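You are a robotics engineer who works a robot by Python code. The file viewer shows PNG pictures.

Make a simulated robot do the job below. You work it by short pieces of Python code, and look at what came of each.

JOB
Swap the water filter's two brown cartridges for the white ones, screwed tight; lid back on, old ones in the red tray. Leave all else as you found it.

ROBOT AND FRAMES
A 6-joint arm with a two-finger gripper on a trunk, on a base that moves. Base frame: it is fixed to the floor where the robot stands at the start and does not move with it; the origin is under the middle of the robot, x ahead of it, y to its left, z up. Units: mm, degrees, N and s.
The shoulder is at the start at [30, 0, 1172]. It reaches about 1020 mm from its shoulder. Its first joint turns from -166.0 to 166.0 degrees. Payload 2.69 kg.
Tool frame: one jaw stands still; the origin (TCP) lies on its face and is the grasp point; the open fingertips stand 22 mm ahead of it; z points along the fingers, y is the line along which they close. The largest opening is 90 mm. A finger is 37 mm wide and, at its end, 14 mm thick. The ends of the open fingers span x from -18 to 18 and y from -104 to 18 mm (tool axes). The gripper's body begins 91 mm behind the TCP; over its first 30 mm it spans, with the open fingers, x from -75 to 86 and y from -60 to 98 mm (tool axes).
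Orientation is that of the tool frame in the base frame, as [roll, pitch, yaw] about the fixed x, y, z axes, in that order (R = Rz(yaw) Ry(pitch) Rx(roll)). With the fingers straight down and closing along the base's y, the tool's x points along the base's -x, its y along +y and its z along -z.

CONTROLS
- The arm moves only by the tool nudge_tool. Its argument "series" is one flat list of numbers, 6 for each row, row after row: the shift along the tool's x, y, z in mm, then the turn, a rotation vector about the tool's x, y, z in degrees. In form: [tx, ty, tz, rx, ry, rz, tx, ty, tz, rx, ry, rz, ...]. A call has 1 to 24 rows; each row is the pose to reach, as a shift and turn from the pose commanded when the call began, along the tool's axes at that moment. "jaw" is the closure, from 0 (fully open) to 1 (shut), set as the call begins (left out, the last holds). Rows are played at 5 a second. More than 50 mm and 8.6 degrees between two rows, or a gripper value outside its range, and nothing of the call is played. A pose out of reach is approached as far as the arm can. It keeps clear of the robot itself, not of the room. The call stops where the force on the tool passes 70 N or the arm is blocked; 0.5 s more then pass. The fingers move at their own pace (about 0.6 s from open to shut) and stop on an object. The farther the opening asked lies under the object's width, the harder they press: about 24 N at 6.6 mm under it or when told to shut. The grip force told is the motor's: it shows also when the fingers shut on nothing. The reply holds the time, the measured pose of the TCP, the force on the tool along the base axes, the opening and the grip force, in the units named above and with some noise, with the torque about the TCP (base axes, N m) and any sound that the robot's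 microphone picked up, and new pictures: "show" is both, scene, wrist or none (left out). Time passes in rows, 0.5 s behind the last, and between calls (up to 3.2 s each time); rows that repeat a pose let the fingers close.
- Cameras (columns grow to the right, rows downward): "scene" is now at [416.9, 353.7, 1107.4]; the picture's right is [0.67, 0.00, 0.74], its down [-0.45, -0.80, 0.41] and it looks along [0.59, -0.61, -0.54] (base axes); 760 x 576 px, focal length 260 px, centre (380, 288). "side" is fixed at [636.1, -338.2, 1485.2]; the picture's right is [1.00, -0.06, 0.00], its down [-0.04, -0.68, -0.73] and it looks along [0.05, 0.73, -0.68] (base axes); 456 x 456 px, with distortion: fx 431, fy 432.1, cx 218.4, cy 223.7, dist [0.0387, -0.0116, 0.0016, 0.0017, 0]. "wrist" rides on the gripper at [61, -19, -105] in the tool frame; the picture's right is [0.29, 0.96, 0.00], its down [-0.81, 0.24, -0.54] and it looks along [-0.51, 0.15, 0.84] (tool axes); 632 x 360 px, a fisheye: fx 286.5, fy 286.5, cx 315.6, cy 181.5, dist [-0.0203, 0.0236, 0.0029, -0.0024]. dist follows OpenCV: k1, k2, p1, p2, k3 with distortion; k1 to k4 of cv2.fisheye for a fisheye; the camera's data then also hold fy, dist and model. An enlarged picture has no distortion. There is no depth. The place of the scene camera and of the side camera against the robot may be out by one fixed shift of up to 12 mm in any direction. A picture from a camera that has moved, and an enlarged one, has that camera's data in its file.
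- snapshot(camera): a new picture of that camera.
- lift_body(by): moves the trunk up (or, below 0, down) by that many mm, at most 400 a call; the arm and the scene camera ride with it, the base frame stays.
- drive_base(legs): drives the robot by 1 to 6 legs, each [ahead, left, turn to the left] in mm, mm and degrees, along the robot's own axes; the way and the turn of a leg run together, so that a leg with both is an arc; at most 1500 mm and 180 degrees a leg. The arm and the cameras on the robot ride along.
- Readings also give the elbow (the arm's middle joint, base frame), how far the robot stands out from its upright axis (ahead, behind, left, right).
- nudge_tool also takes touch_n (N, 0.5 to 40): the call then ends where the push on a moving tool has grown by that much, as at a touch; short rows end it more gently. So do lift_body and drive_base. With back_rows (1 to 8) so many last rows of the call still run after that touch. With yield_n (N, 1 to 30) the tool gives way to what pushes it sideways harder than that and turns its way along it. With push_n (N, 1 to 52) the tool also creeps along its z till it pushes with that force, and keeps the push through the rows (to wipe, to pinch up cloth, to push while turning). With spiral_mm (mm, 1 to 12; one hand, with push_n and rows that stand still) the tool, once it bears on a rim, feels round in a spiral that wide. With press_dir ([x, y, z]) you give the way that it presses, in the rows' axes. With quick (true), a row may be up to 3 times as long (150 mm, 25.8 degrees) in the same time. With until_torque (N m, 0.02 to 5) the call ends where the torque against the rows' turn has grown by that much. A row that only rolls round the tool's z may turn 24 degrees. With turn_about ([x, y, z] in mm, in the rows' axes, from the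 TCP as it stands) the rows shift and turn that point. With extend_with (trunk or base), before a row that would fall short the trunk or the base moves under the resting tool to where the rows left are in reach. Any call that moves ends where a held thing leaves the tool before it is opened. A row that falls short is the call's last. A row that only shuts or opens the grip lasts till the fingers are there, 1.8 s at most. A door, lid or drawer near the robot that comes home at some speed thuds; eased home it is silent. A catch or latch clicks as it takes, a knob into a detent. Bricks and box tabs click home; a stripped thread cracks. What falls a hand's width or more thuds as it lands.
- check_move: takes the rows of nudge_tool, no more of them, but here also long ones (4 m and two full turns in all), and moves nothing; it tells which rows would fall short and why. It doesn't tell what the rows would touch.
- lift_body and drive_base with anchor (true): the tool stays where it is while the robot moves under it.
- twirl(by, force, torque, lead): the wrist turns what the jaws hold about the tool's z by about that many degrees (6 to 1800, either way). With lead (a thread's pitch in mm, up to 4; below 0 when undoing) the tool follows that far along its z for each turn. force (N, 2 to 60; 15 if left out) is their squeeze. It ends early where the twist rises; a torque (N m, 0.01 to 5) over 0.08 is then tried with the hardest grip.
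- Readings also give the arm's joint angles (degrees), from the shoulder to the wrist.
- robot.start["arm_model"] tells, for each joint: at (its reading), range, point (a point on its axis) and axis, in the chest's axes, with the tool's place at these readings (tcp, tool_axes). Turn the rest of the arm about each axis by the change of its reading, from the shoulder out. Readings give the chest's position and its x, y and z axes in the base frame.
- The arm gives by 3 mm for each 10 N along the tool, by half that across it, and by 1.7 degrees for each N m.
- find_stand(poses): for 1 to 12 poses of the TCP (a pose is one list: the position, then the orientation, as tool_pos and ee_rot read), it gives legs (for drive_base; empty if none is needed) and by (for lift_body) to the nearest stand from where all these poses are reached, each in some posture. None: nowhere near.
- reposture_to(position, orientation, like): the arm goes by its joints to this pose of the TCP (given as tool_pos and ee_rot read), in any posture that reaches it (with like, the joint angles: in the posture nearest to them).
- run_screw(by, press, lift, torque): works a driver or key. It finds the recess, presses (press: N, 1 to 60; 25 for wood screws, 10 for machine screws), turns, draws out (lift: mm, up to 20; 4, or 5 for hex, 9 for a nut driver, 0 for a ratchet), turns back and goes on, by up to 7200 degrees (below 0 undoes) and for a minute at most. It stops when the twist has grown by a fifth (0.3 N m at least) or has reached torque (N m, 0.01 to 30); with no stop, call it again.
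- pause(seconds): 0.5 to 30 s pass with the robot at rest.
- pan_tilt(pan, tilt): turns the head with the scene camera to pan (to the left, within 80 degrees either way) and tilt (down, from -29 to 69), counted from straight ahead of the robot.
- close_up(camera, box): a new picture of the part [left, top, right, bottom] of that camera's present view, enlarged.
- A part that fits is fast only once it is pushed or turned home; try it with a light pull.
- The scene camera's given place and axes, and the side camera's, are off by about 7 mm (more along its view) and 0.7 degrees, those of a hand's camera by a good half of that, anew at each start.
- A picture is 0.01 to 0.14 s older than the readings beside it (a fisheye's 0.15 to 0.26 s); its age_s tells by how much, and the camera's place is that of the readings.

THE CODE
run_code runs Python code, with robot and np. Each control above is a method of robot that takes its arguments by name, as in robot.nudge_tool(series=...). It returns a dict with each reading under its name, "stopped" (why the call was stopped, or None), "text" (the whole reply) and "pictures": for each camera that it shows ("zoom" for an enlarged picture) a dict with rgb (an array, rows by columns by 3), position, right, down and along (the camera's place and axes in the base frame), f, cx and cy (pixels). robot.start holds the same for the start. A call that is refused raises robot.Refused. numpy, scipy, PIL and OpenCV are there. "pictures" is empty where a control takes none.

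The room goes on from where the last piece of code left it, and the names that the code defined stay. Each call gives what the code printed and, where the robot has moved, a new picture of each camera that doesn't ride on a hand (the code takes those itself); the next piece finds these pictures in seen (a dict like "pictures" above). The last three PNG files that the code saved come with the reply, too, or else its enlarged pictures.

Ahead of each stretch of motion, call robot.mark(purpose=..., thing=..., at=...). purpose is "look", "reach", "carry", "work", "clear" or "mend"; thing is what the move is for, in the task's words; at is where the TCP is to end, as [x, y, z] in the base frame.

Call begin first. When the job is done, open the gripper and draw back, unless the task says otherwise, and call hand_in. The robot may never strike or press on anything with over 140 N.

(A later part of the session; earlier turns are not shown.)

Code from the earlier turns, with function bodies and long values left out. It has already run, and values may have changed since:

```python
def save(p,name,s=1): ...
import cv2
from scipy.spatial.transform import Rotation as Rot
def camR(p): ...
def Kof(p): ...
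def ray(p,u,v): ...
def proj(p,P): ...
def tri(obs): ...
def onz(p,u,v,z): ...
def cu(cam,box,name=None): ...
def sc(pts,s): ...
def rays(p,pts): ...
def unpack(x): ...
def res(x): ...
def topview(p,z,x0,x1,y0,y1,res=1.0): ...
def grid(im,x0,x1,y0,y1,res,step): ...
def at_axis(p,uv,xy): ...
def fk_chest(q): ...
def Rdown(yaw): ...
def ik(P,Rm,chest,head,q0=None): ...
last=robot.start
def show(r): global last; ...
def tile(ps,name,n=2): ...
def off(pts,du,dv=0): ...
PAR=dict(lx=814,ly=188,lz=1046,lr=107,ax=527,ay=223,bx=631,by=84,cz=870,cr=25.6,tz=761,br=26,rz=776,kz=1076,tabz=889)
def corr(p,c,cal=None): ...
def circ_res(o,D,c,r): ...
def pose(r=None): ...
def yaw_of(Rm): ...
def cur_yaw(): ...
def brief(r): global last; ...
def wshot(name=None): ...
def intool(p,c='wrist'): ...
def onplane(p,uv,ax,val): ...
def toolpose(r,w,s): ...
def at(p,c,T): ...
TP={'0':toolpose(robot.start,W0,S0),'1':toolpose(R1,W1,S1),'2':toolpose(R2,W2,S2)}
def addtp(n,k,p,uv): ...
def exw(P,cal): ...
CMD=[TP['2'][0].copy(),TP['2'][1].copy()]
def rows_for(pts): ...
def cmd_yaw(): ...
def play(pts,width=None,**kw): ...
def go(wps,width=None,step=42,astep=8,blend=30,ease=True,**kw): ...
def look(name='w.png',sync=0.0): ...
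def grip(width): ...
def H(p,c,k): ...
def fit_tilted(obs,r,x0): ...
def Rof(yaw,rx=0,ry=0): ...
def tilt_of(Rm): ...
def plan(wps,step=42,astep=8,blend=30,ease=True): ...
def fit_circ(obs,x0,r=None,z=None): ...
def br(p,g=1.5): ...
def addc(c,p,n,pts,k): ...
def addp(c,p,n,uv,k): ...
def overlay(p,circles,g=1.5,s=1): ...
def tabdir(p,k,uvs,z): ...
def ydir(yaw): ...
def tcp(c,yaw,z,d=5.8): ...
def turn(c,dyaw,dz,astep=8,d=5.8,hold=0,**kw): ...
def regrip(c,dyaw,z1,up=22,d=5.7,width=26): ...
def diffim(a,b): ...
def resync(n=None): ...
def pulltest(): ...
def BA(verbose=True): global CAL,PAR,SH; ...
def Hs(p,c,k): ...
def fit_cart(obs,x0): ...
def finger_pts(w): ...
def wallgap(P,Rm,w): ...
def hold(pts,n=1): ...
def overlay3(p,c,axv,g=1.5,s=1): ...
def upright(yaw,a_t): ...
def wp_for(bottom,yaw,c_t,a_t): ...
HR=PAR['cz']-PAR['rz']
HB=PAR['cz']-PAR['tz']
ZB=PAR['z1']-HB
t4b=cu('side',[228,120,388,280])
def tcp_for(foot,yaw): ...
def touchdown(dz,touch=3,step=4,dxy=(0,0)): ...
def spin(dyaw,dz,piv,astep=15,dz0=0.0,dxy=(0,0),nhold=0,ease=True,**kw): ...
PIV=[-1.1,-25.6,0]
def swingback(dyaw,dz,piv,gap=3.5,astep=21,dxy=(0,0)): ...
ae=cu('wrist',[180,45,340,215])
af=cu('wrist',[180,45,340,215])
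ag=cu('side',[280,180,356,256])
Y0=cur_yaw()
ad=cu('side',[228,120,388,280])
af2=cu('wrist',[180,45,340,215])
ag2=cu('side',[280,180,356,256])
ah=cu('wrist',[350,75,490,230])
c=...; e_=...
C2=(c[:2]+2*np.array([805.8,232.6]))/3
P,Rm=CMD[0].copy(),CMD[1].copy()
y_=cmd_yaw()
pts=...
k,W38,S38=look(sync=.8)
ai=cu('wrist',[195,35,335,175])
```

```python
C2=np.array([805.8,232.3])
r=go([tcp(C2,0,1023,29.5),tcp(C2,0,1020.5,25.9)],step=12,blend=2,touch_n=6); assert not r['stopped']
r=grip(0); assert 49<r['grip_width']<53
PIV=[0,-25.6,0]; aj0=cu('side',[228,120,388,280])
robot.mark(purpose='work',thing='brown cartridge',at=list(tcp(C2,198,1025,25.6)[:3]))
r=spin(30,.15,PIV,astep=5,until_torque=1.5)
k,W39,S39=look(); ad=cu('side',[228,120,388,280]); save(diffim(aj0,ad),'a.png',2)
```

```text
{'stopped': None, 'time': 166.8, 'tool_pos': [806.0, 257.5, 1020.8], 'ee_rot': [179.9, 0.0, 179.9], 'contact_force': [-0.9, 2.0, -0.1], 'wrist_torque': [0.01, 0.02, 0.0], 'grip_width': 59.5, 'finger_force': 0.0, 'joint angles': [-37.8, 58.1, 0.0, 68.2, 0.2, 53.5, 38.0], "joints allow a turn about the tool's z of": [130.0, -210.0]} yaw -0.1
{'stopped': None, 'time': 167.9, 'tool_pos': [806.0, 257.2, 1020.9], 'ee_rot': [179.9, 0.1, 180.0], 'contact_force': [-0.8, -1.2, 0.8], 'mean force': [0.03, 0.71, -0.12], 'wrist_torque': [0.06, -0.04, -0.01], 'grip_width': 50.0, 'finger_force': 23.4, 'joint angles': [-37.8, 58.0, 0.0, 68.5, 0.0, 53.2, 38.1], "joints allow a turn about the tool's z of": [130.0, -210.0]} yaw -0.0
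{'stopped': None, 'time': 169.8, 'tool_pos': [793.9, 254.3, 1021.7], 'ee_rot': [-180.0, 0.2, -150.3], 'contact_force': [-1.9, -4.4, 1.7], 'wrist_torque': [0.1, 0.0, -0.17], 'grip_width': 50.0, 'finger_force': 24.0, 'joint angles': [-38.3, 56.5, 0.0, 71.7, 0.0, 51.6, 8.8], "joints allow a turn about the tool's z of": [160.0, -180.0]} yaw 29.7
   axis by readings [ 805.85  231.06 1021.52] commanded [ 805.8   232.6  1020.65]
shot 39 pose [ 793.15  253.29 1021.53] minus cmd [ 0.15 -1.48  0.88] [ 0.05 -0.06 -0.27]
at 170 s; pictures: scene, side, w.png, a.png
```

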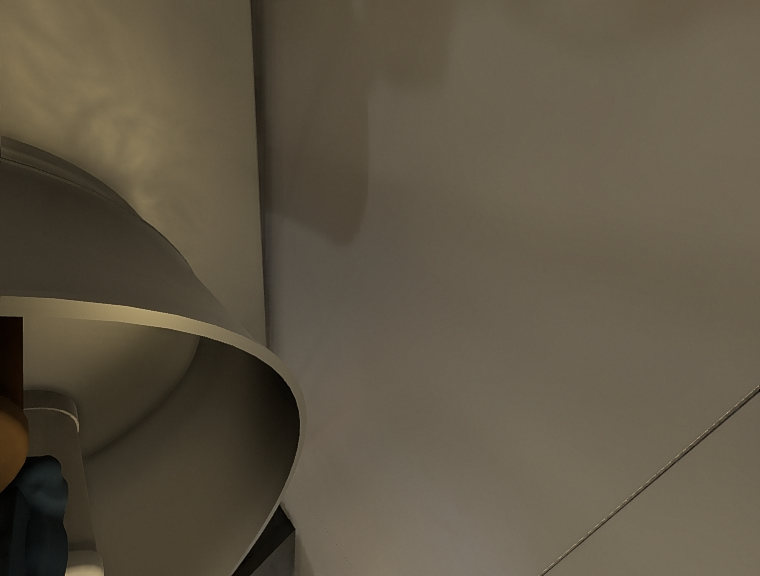

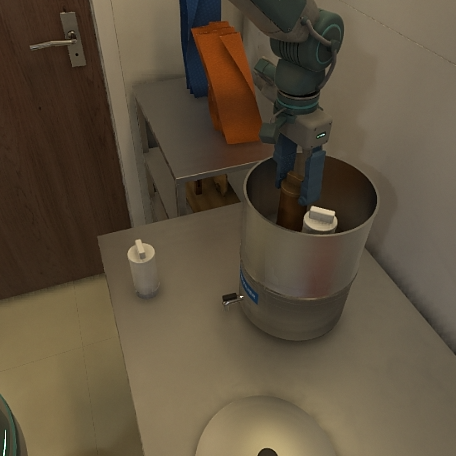

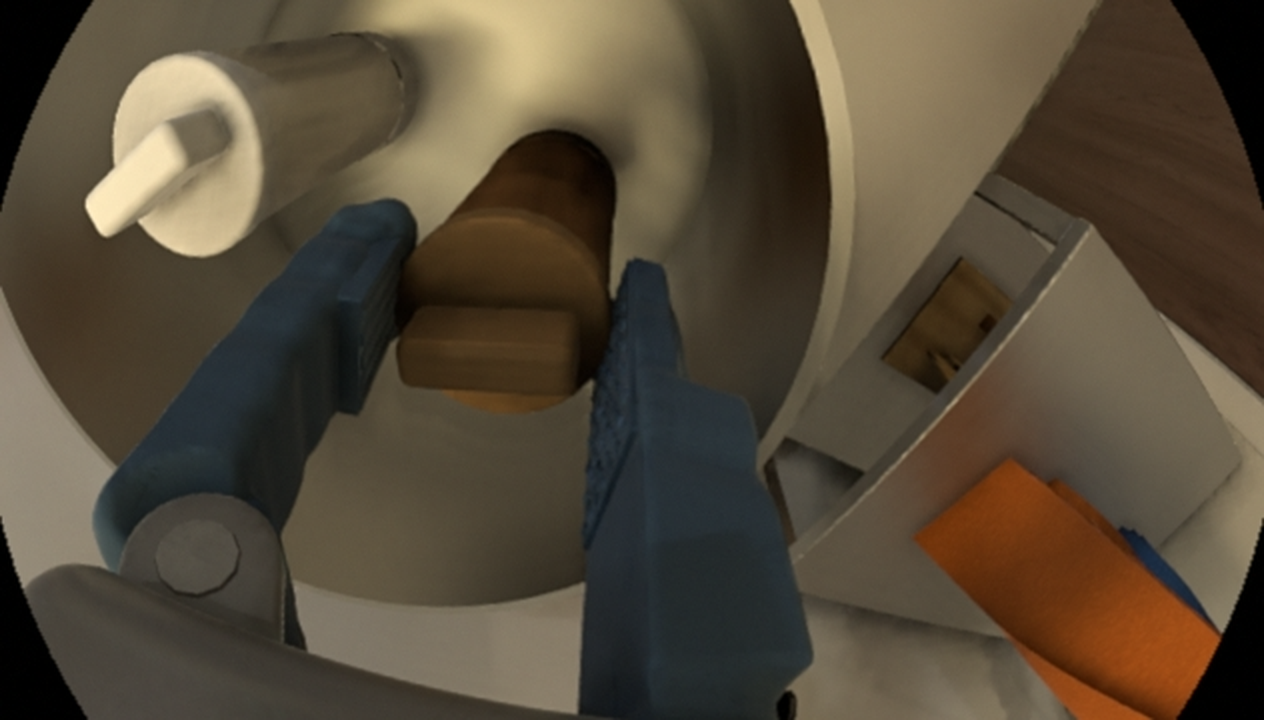

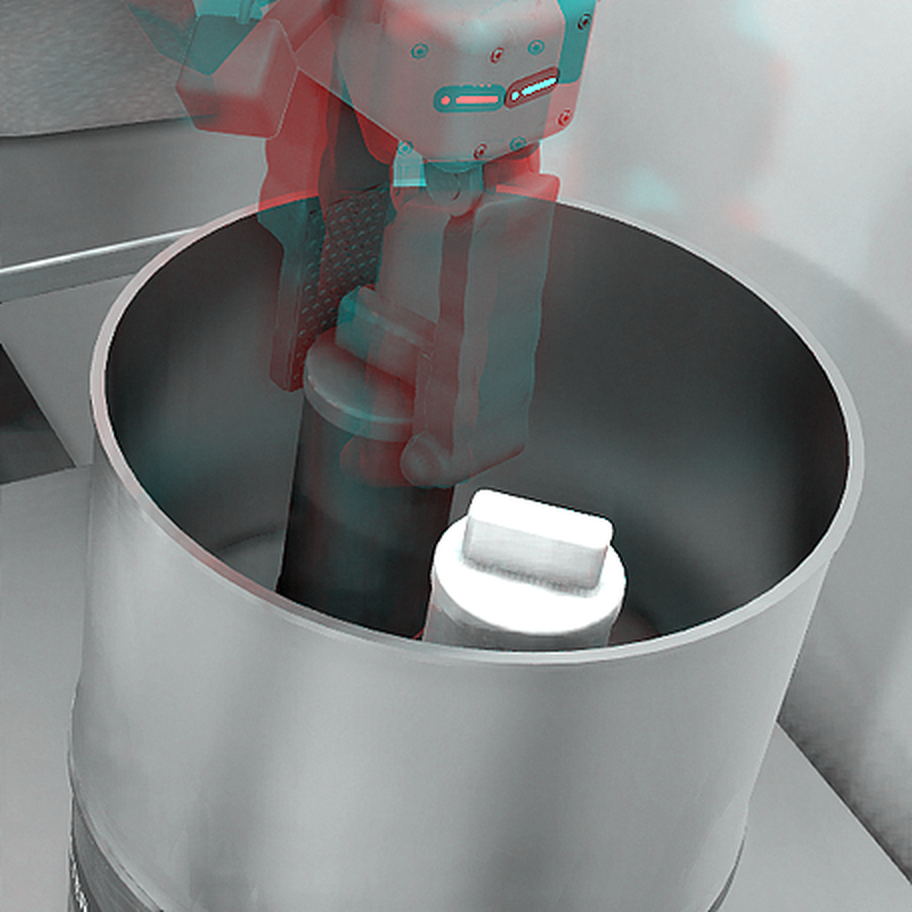

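```python
r=spin(168,.7,PIV,astep=16,dz0=.9,dxy=(0,-.8),until_torque=.6); assert not r['stopped']
for i in range(3):
    swingback(-305,-.8,PIV)
    r=spin(305,1.3,PIV,astep=16,dz0=.3 if i<2 else .8,until_torque=.6); assert not r['stopped']
free=pulltest(); print('free',free,last['grip_width'])
k,W40,S40=look(); ad=cu('side',[228,120,388,280]); save(diffim(aj0,ad),'a.png',2)
```

```text
{'stopped': None, 'time': 172.7, 'tool_pos': [813.5, 209.1, 1022.5], 'ee_rot': [179.8, -0.1, 18.4], 'contact_force': [0.2, 3.6, 0.4], 'wrist_torque': [-0.03, -0.01, -0.03], 'grip_width': 50.0, 'finger_force': 23.7, 'joint angles': [-34.2, 54.8, 0.0, 74.9, -0.2, 50.1, -163.8], "joints allow a turn about the tool's z of": [330.0, 0.0]} yaw 198.4
   axis by readings [ 805.77  233.3  1021.68] commanded [ 805.8   231.8  1022.25]
{'stopped': None, 'time': 177.2, 'tool_pos': [830.6, 223.9, 1021.7], 'ee_rot': [-179.9, -0.3, 72.8], 'contact_force': [-1.1, 0.4, -0.2], 'wrist_torque': [0.03, -0.02, 0.05], 'grip_width': 58.7, 'finger_force': 0.0, 'joint angles': [-34.3, 58.0, 0.0, 68.2, 0.2, 53.4, 141.6], "joints allow a turn about the tool's z of": [30.0, -310.0]} yaw -107.2
   open: axis by readings [ 806.51  232.18 1021.47] commanded [ 805.8   231.8  1021.45]
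{'stopped': None, 'time': 178.3, 'tool_pos': [829.1, 225.8, 1022.1], 'ee_rot': [-179.9, 0.1, 73.0], 'contact_force': [-3.5, 0.6, 0.2], 'mean force': [-2.6, 0.31, 0.02], 'wrist_torque': [0.02, -0.11, 0.01], 'grip_width': 50.5, 'finger_force': 23.9, 'joint angles': [-34.5, 58.1, 0.0, 68.1, 0.0, 53.7, 141.8], "joints allow a turn about the tool's z of": [30.0, -310.0]} yaw -107.0
{'stopped': None, 'time': 182.9, 'tool_pos': [812.9, 209.1, 1022.7], 'ee_rot': [179.9, 0.1, 18.1], 'contact_force': [-4.1, 4.9, -1.1], 'wrist_torque': [-0.04, 0.13, 0.06], 'grip_width': 50.5, 'finger_force': 24.2, 'joint angles': [-34.1, 54.7, 0.0, 75.0, 0.2, 50.3, -164.0], "joints allow a turn about the tool's z of": [330.0, 0.0]} yaw 198.1
   axis by readings [ 804.67  232.89 1022.98] commanded [ 805.8   231.8  1023.05]
{'stopped': None, 'time': 189.0, 'tool_pos': [829.5, 223.3, 1022.8], 'ee_rot': [179.9, 0.0, 73.0], 'contact_force': [0.7, 0.1, -0.7], 'wrist_torque': [0.03, 0.0, 0.0], 'grip_width': 58.5, 'finger_force': 0.2, 'joint angles': [-34.4, 57.8, 0.0, 68.7, 0.1, 53.2, 141.7], "joints allow a turn about the tool's z of": [30.0, -310.0]} yaw -107.0
   open: axis by readings [ 805.06  230.91 1022.07] commanded [ 805.8   231.8  1022.25]
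{'stopped': None, 'time': 190.0, 'tool_pos': [829.7, 224.7, 1023.0], 'ee_rot': [179.9, 0.1, 73.0], 'contact_force': [-2.5, 1.1, 0.9], 'mean force': [-1.53, 0.48, 0.96], 'wrist_torque': [0.08, -0.04, 0.0], 'grip_width': 50.6, 'finger_force': 23.8, 'joint angles': [-34.4, 57.9, 0.0, 68.4, 0.0, 53.5, 141.7], "joints allow a turn about the tool's z of": [30.0, -310.0]} yaw -107.0
{'stopped': None, 'time': 194.6, 'tool_pos': [811.5, 207.9, 1023.6], 'ee_rot': [179.9, 0.3, 18.3], 'contact_force': [-4.4, 2.6, 0.1], 'wrist_torque': [0.0, 0.11, 0.09], 'grip_width': 50.6, 'finger_force': 23.7, 'joint angles': [-34.2, 54.6, 0.0, 75.0, 0.1, 50.4, -164.0], "joints allow a turn about the tool's z of": [330.0, 0.0]} yaw 198.3
   axis by readings [ 803.38  232.58 1023.96] commanded [ 805.8   231.8  1023.85]
{'stopped': None, 'time': 200.2, 'tool_pos': [829.3, 225.3, 1022.5], 'ee_rot': [180.0, 0.2, 73.1], 'contact_force': [0.9, -0.4, -0.3], 'wrist_torque': [-0.01, -0.01, -0.04], 'grip_width': 58.5, 'finger_force': 0.0, 'joint angles': [-34.5, 58.0, 0.0, 68.2, -0.2, 53.8, 141.8], "joints allow a turn about the tool's z of": [30.0, -310.0]} yaw -106.9
   open: axis by readings [ 805.11  231.9  1022.1 ] commanded [ 805.8   231.8  1023.05]
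{'stopped': None, 'time': 201.2, 'tool_pos': [828.3, 224.4, 1022.3], 'ee_rot': [180.0, 0.0, 73.1], 'contact_force': [-3.6, 2.2, 0.4], 'mean force': [-1.78, 1.22, -0.04], 'wrist_torque': [0.03, -0.03, -0.03], 'grip_width': 50.4, 'finger_force': 24.2, 'joint angles': [-34.5, 57.8, 0.0, 68.5, 0.1, 53.4, 141.6], "joints allow a turn about the tool's z of": [30.0, -310.0]} yaw -106.9
{'stopped': None, 'time': 205.8, 'tool_pos': [813.3, 207.9, 1023.2], 'ee_rot': [-179.3, 0.3, 18.1], 'contact_force': [-1.5, 3.6, -1.7], 'wrist_torque': [0.31, 0.15, 0.02], 'grip_width': 50.4, 'finger_force': 24.0, 'joint angles': [-33.8, 54.5, 0.0, 75.1, 1.0, 50.2, -164.8], "joints allow a turn about the tool's z of": [330.0, 0.0]} yaw 198.1
   axis by readings [ 805.7   231.52 1024.37] commanded [ 805.8   231.8  1025.15]
{'stopped': None, 'time': 207.5, 'tool_pos': [813.7, 206.9, 1050.4], 'ee_rot': [-180.0, 0.1, 18.0], 'contact_force': [-0.2, 0.2, -2.1], 'wrist_torque': [-0.03, -0.01, 0.05], 'grip_width': 50.4, 'finger_force': 23.5, 'joint angles': [-34.0, 52.4, 0.0, 74.8, 0.0, 52.6, -163.7], "joints allow a turn about the tool's z of": [330.0, 0.0]} yaw 198.0
free True 50.4
shot 40 pose [ 814.22  207.   1050.55] minus cmd [ 0.51 -0.45  0.4 ] [-0.06  0.07  0.04]
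at 208 s; pictures: scene, side, w.png, a.png
```

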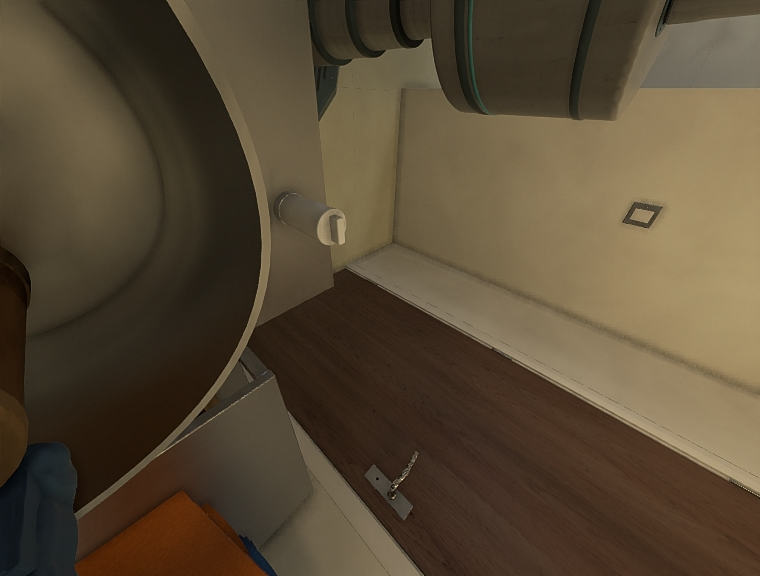

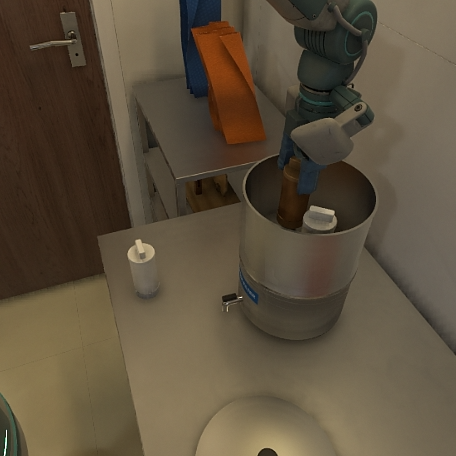

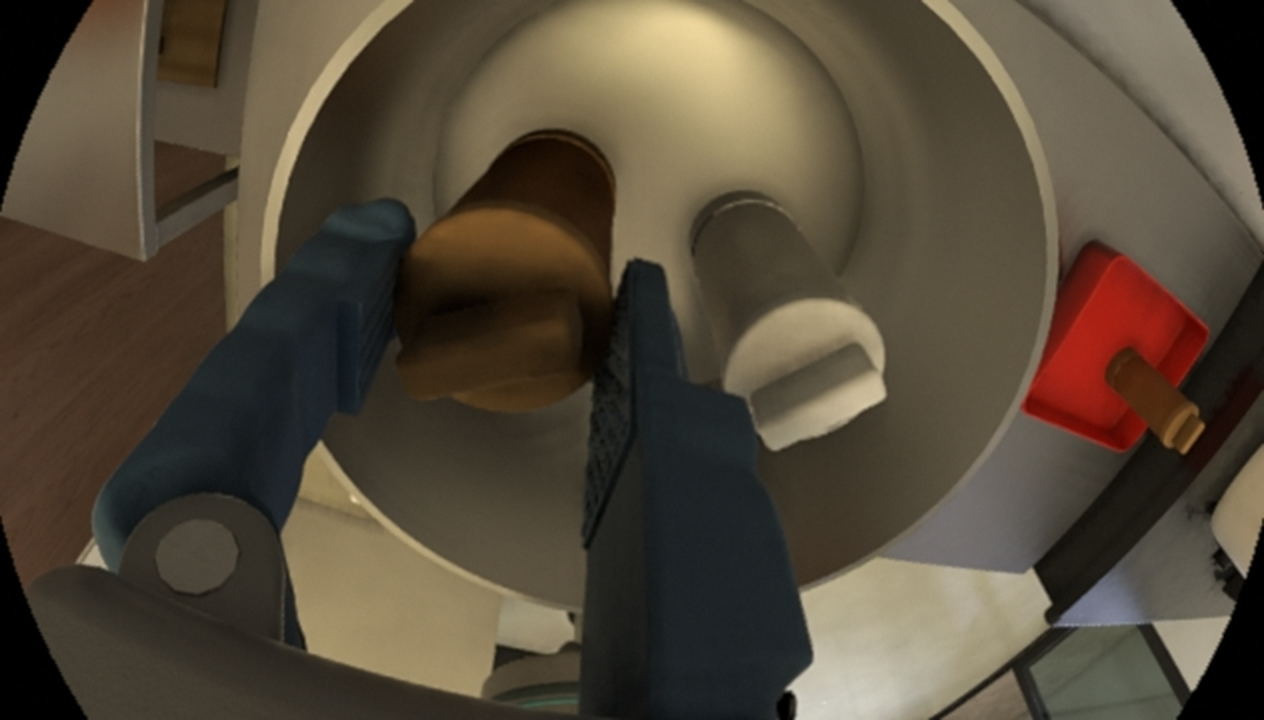

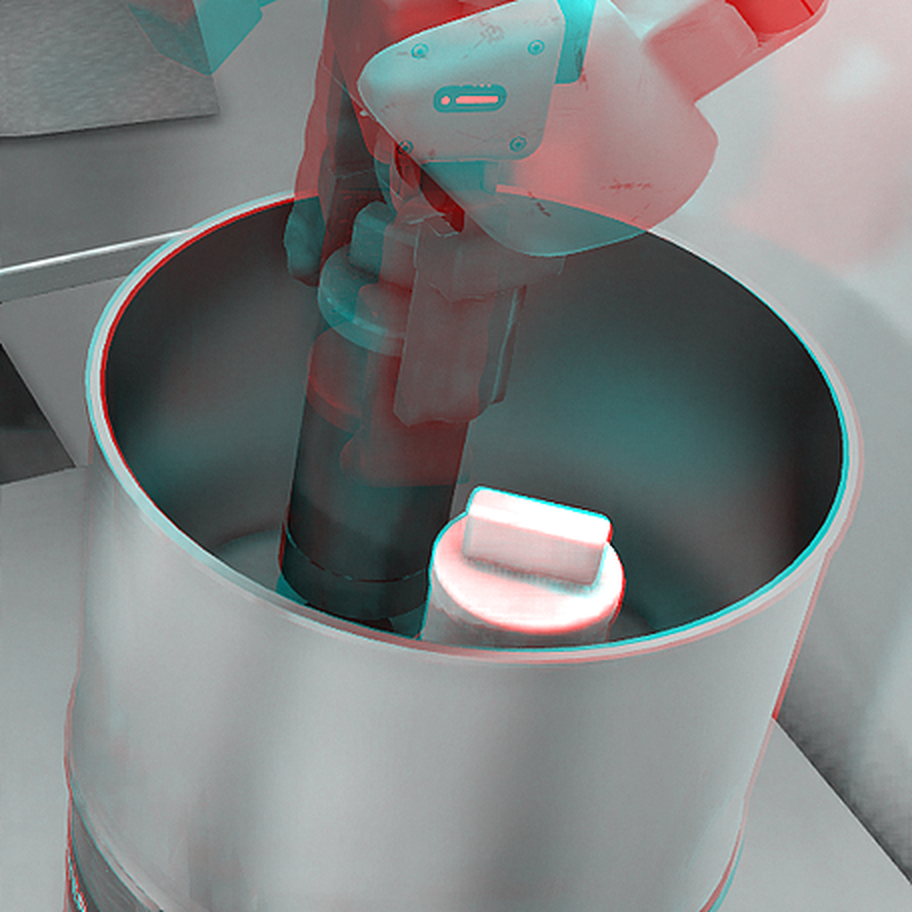

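```python
T2=np.array([948,-265]); robot.mark(purpose='carry',thing='brown cartridge',at=list(tcp(T2,150,875,25.6)[:3]))
wps=[tcp(C2,198,1215,25.6),tcp((850,40),182,1215,25.6),tcp(T2,150,1020,25.6),tcp(T2,150,888,25.6)]
print(robot.check_move(series=rows_for([(w[:3],Rof(*w[3:])) for w in wps]))['text'])
r=go(wps,blend=48); assert not r['stopped']
r=touchdown(22,step=3)
k,W41,S41=look()
```

```text
every row is in reach
{'stopped': None, 'time': 213.2, 'tool_pos': [935.8, -287.9, 888.0], 'ee_rot': [180.0, 0.2, -30.0], 'contact_force': [0.0, 0.4, -1.4], 'wrist_torque': [-0.07, 0.05, -0.01], 'grip_width': 50.4, 'finger_force': 24.0, 'joint angles': [10.0, 70.1, 0.0, 66.1, 0.2, 43.6, -159.9], "joints allow a turn about the tool's z of": [330.0, -10.0]} yaw 150.0
{'stopped': "stopped in row 7: the force on the tool changed by as much as was asked; the commanded pose now lies on the row's line, as far along as the tool got", 'time': 215.1, 'tool_pos': [936.0, -287.6, 875.3], 'ee_rot': [180.0, 0.2, -30.0], 'contact_force': [-1.1, 0.1, -1.1], 'wrist_torque': [-0.04, 0.02, 0.02], 'grip_width': 50.4, 'finger_force': 23.9, 'joint angles': [10.0, 71.7, 0.0, 64.8, 0.3, 43.3, -159.9], "joints allow a turn about the tool's z of": [330.0, -10.0], 'stopped in row 7': "the force on the tool changed by as much as was asked; the commanded pose now lies on the row's line, as far along as the tool got"} yaw 150.0
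shot 41 pose [ 936.85 -287.87  875.01] minus cmd [ 1.65 -0.7   0.  ] [ 0.11  0.02 -0.01]
at 215 s; pictures: scene, side, w.png
```

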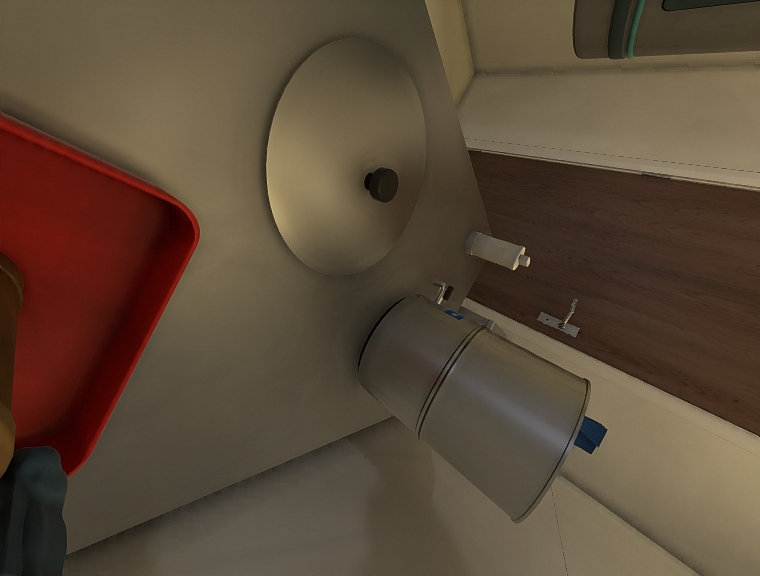

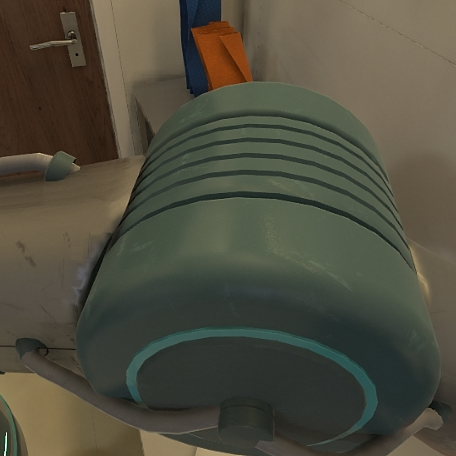

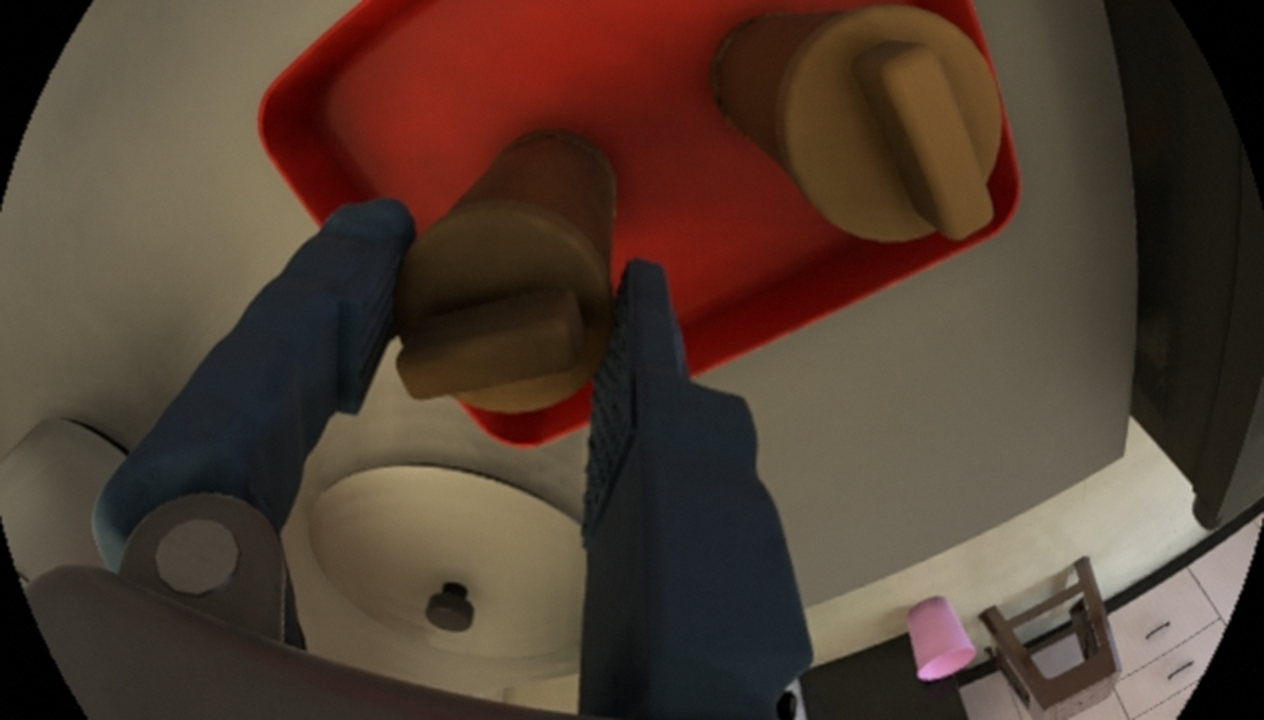

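```python
Ac=np.array([PAR['ax'],PAR['ay']]); CMD[0]=CMD[0]+[1,-.5,0]
P,Rm=CMD[0].copy(),CMD[1].copy()
wps=[(*(P+Rm@[0,5,0]+[0,0,6]),150),(*(P+Rm@[0,5,0]+[0,0,62]),150),(*(P+[-30,20,100]),151),(600,-15,985,175),tcp(Ac,190,960,31),tcp(Ac,190,925,31)]
print(robot.check_move(series=rows_for([(w[:3],Rof(*w[3:])) for w in wps]+[(tcp(Ac,190,868,26)[:3],Rdown(190))]))['text'])
robot.mark(purpose='clear',thing='brown cartridge',at=list(wps[2][:3]))
play([(P-[0,0,.5],Rm)],width=63)
pts=[(P+Rm@[0,3,0]+[0,0,1],Rm),(P+Rm@[0,5,0]+[0,0,8],Rm)]+plan(wps,blend=35)[1:]
robot.mark(purpose='reach',thing='white cartridge',at=list(tcp(Ac,190,871,26)[:3]))
play(hold(pts))
k,W42,S42=look(sync=.7); ak=cu('wrist',[205,35,335,165]); al=cu('side',[228,120,388,280]); save(overlay(H(ak,'wrist',k),[((*Ac,PAR['cz']),26),((*Ac,PAR['tz']),26.1)],g=1.2,s=1.5),'a.png')
```

```text
every row is in reach
{'stopped': None, 'time': 215.6, 'tool_pos': [935.5, -287.7, 874.5], 'ee_rot': [180.0, 0.3, -30.0], 'contact_force': [0.3, -1.0, 0.8], 'wrist_torque': [0.0, 0.01, 0.03], 'grip_width': 63.2, 'finger_force': 0.0, 'joint angles': [10.1, 71.7, 0.0, 64.9, 0.3, 43.3, -160.0], "joints allow a turn about the tool's z of": [330.0, -10.0]} yaw 150.0
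{'stopped': None, 'time': 221.0, 'tool_pos': [525.9, 194.7, 925.5], 'ee_rot': [-179.9, -0.2, 10.1], 'contact_force': [0.3, -1.0, 0.0], 'wrist_torque': [0.0, 0.01, 0.0], 'grip_width': 63.2, 'finger_force': 0.1, 'joint angles': [-53.6, 46.8, 0.0, 119.4, -0.3, 13.4, -136.0], "joints allow a turn about the tool's z of": [310.0, -30.0]} yaw 190.1
shot 42 pose [526.88 194.73 925.17] minus cmd [-1.54 -0.04  0.17] [ 0.15 -0.15  0.14]
at 221 s; pictures: scene, side, w.png, a.png
```

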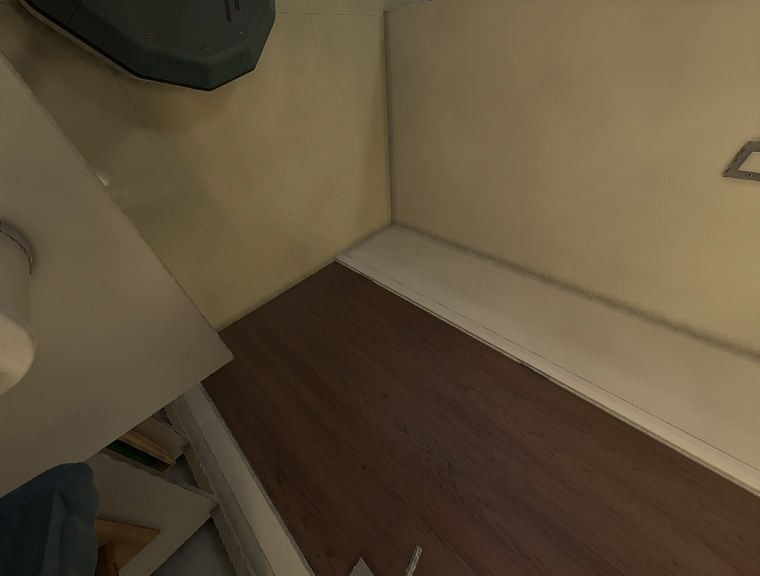

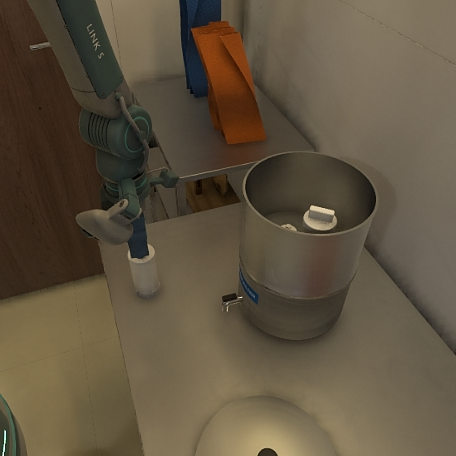

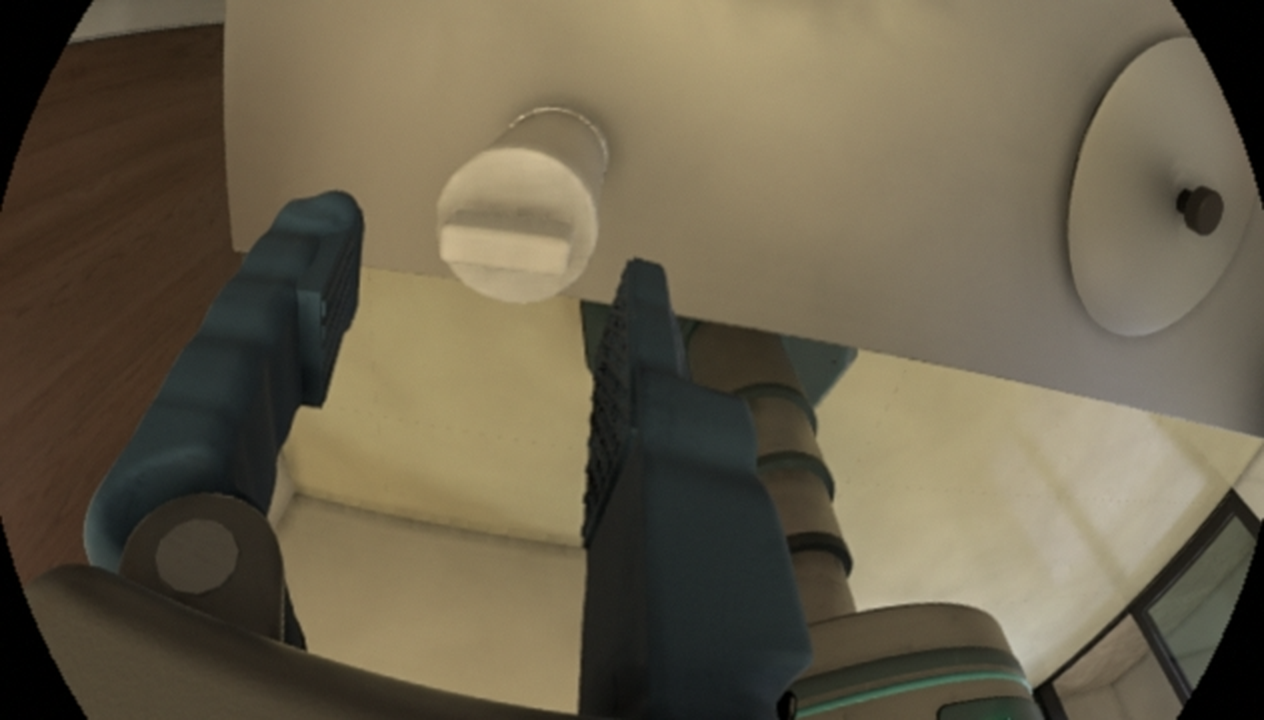

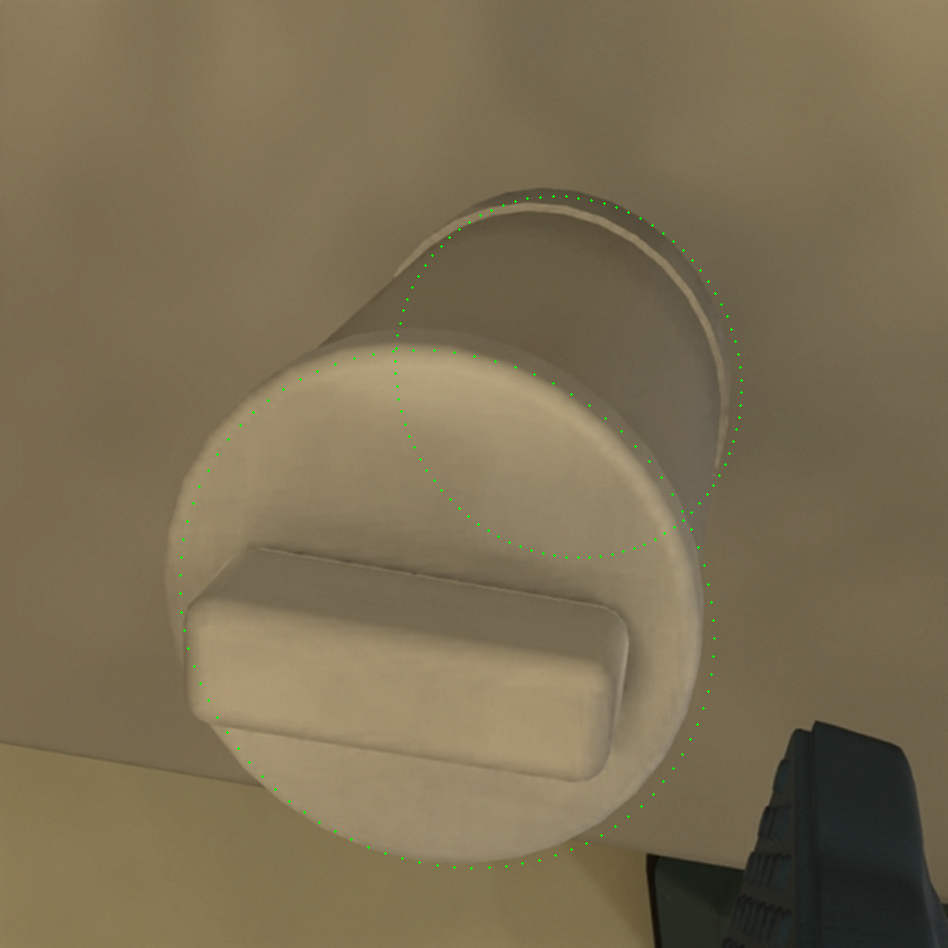

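```python
am=cu('wrist',[520,10,632,175])
Ag=Ac+[.1,1.2]
r=go([tcp(Ag,190,895,31),tcp(Ag,190,875,30),tcp(Ag,190,871,26.0)],step=20,blend=5); assert not r['stopped']
r=grip(0); assert 49<r['grip_width']<53
C2=np.array([804.4,233.0]); robot.mark(purpose='carry',thing='white cartridge',at=list(tcp(C2,198,1024,25.6)[:3]))
play(hold(plan([tcp(Ag,190,1020,26),tcp((630,228),193,1205,26),tcp(C2+[-40,0],197,1200,26),tcp(C2,198,1175,25.6)],blend=60),2))
k,W43,S43=look(sync=.6); an1=cu('wrist',[180,45,340,215]); an2=cu('wrist',[268,38,314,84]); an3=cu('wrist',[305,65,395,150]); an4=cu('side',[235,75,385,225])
tile([br(an1,1.2),br(an2,1.3)],'a.png'); tile([br(an3,1.0),cv2.resize(br(an4,1.3),(632,632))],'b.png')
```

```text
{'stopped': None, 'time': 222.5, 'tool_pos': [529.0, 202.4, 870.6], 'ee_rot': [-179.9, 0.0, 10.1], 'contact_force': [0.1, -0.6, 0.5], 'wrist_torque': [0.01, -0.01, 0.0], 'grip_width': 63.2, 'finger_force': 0.0, 'joint angles': [-53.9, 54.7, 0.0, 115.5, -0.4, 9.6, -135.6], "joints allow a turn about the tool's z of": [310.0, -40.0]} yaw 190.1
{'stopped': None, 'time': 223.5, 'tool_pos': [529.6, 201.6, 871.6], 'ee_rot': [180.0, 0.3, 10.1], 'contact_force': [-0.3, 1.3, 1.0], 'mean force': [-0.17, 0.53, 0.79], 'wrist_torque': [0.04, 0.02, 0.0], 'grip_width': 50.5, 'finger_force': 23.7, 'joint angles': [-53.7, 54.7, 0.0, 115.4, 0.8, 9.8, -137.0], "joints allow a turn about the tool's z of": [310.0, -40.0]} yaw 190.1
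{'stopped': None, 'time': 227.1, 'tool_pos': [813.8, 209.9, 1173.1], 'ee_rot': [179.6, 0.2, 17.9], 'contact_force': [-0.4, -0.6, -2.0], 'mean force': [0.34, 0.16, -2.34], 'wrist_torque': [-0.02, -0.06, 0.01], 'grip_width': 50.5, 'finger_force': 23.5, 'joint angles': [-34.3, 44.3, 0.0, 70.1, -0.3, 65.7, -163.1], "joints allow a turn about the tool's z of": [330.0, 0.0]} yaw 197.9
shot 43 pose [ 813.43  209.55 1173.11] minus cmd [ 1.12  0.9  -1.89] [-0.35  0.08 -0.11]
at 227 s; pictures: scene, side, w.png, a.png, b.png
```

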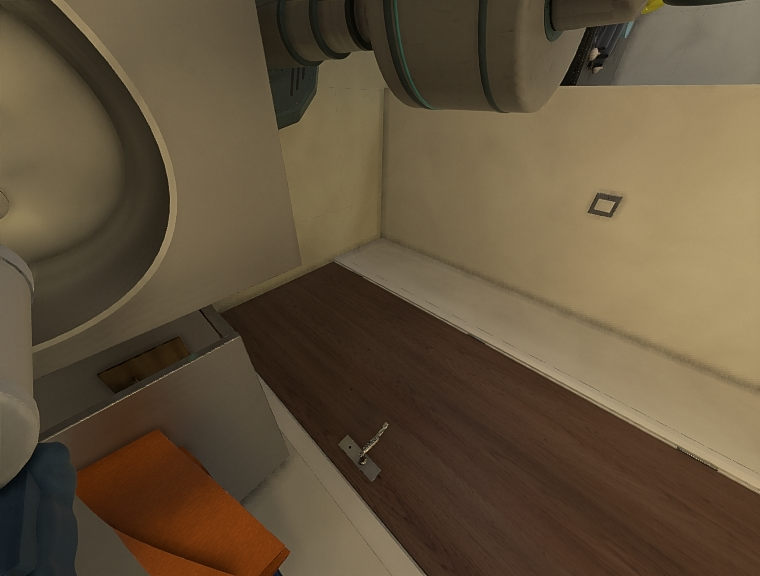

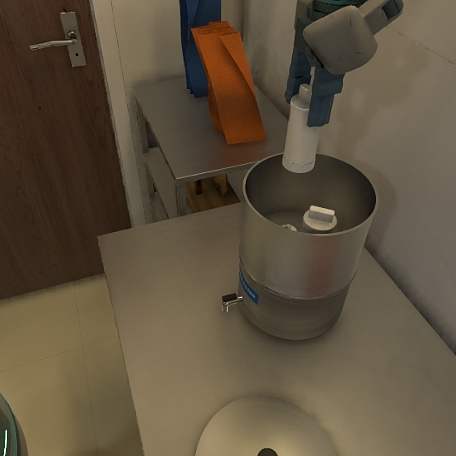

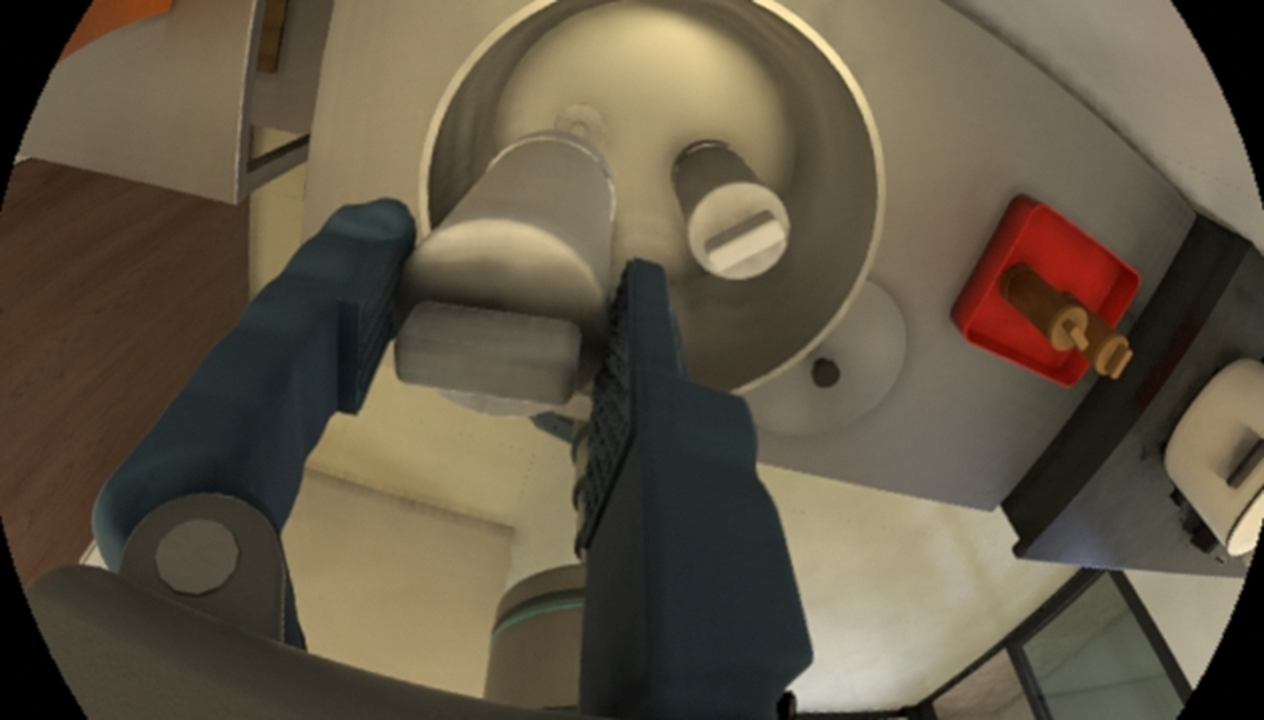

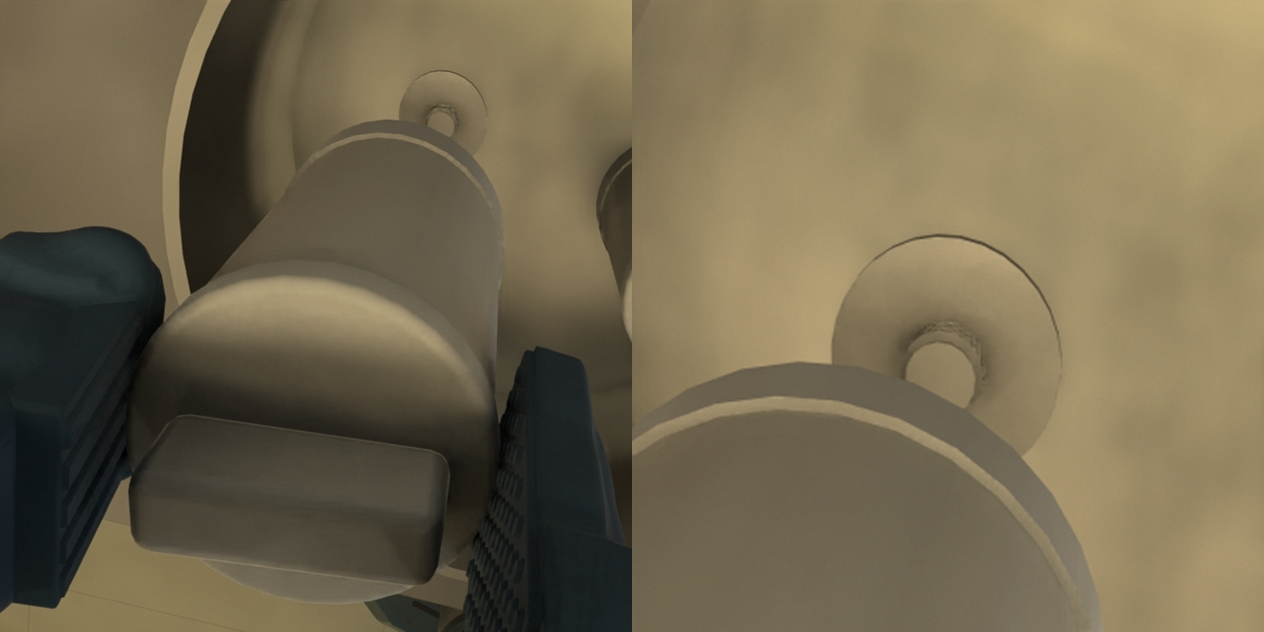

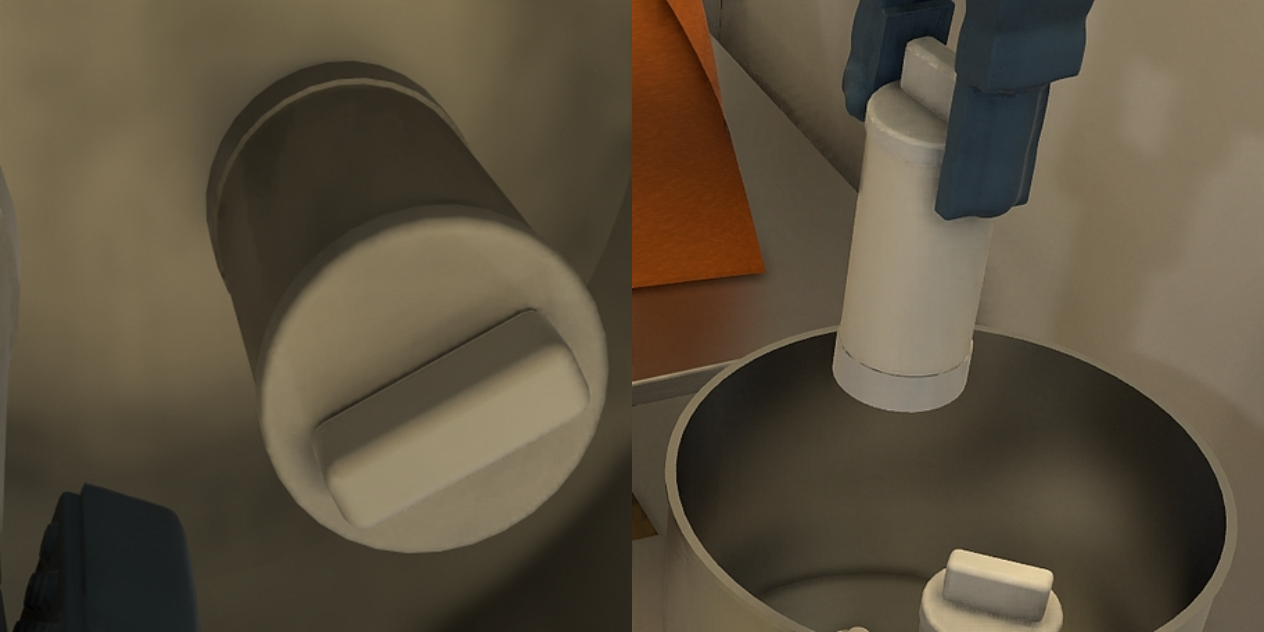

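```python
k='43'; T=TP[k]
wash=off([(832,345),(846,291),(885,252),(942,236),(1000,253),(1042,298),(1061,360),(1052,412),(1032,447)],632)
cw,e_=fit_circ([(H(an2,'wrist',k),wash)],[805,233,ZB,16],z=ZB); print('washer',cw,e_)
c1f,e_=fit_circ([(H(an3,'wrist',k),[(400,72),(345,61),(290,74),(245,108),(215,160),(207,215)])],[828,143,ZB,26],r=26.1,z=ZB); print('C1 foot',c1f,e_,cw[:2]-c1f[:2],np.linalg.norm(cw[:2]-c1f[:2]))
print('C1 top',fit_circ([(H(an3,'wrist',k),[(450,219),(380,232),(315,274),(272,340),(261,415),(283,485),(340,536),(420,553),(500,536),(565,485),(602,410),(603,335),(575,270),(520,232)])],[828,143,1017,26],r=26))
capw=[(305,277),(230,287),(170,322),(135,385),(129,450),(225,573),(280,598),(340,604),(390,595),(465,547),(495,470),(485,400),(440,335),(375,293)]
ringw=off([(645,432),(705,406),(780,396),(860,407),(935,439),(1000,487),(1055,555),(1083,615)],632)
botw=off([(660,400),(705,378),(755,365),(810,362),(870,371),(935,395),(990,431),(1035,476),(1070,530),(1094,590)],632)
ob=[(H(an1,'wrist',k),0,26,capw),(H(an2,'wrist',k),HR,26.1,ringw),(H(an2,'wrist',k),HB,26.1,botw)]
x,e_=fit_cart(ob,[805,233,1172,0,0]); a=Rot.from_rotvec(np.radians([x[3],x[4],0])).as_matrix()[:,2]
CAPT=T[1].T@(x[:3]-T[0]); FOOT=T[1].T@(x[:3]-HB*a-T[0]); print(x,e_,x[:3]-HB*a,CAPT,FOOT)
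ao=cu('side',[265,160,345,240]); save(br(ao),'a.png',2)
```

```text
washer [805.11 233.78 906.38  17.04] 0.08
C1 foot [828.11 144.16 906.38  26.1 ] 0.05 [-23.    89.62] 92.52289234314024
C1 top (array([ 827.27,  143.91, 1016.67,   26.  ]), 0.19)
[ 803.97  233.25 1170.35    0.5     0.1 ] 0.19 [ 803.77  234.22 1059.58] [ -1.72 -25.48   2.63] [ -1.26 -27.04 113.39]
at 227 s; pictures: a.png
```

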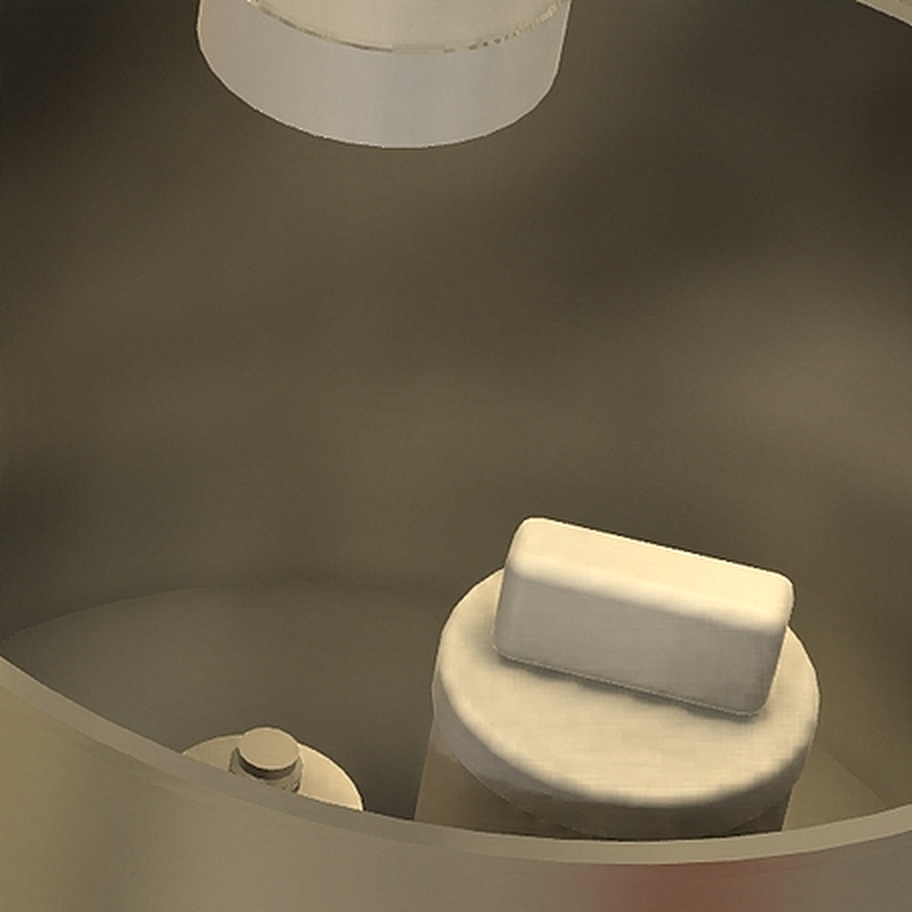

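```python
print('stud by side',onz(corr(ao,'side'),*sc([(268,747)],2)[0],ZB+14))
play(hold(plan([tcp_for((803.8,233.3,1010),198),tcp_for((803.8,233.3,926),198)],step=30),2))
k,W44,S44=look(sync=.6); ap=cu('wrist',[330,85,470,240]); save(overlay(H(ap,'wrist',k),[((826.8,143.7,PAR['z1']),26),((826.8,143.7,ZB),26.1)],g=1.2,s=1.5),'a.png')
T=TP[k]; print('foot',T[0]+T[1]@FOOT)
```

```text
stud by side [803.86 232.86 920.38]
{'stopped': None, 'time': 228.9, 'tool_pos': [812.8, 207.7, 1039.2], 'ee_rot': [-179.9, -0.1, 17.8], 'contact_force': [0.4, 0.3, -1.9], 'mean force': [-0.07, 0.6, -1.71], 'wrist_torque': [-0.06, -0.02, 0.04], 'grip_width': 50.5, 'finger_force': 23.5, 'joint angles': [-34.1, 53.2, 0.0, 75.3, 0.0, 51.1, -163.4], "joints allow a turn about the tool's z of": [330.0, 0.0]} yaw 197.8
shot 44 pose [ 812.93  207.79 1039.2 ] minus cmd [-0.42 -0.18 -0.19] [ 0.14 -0.12 -0.14]
foot [803.67 233.43 925.85]
at 229 s; pictures: scene, side, w.png, a.png
```

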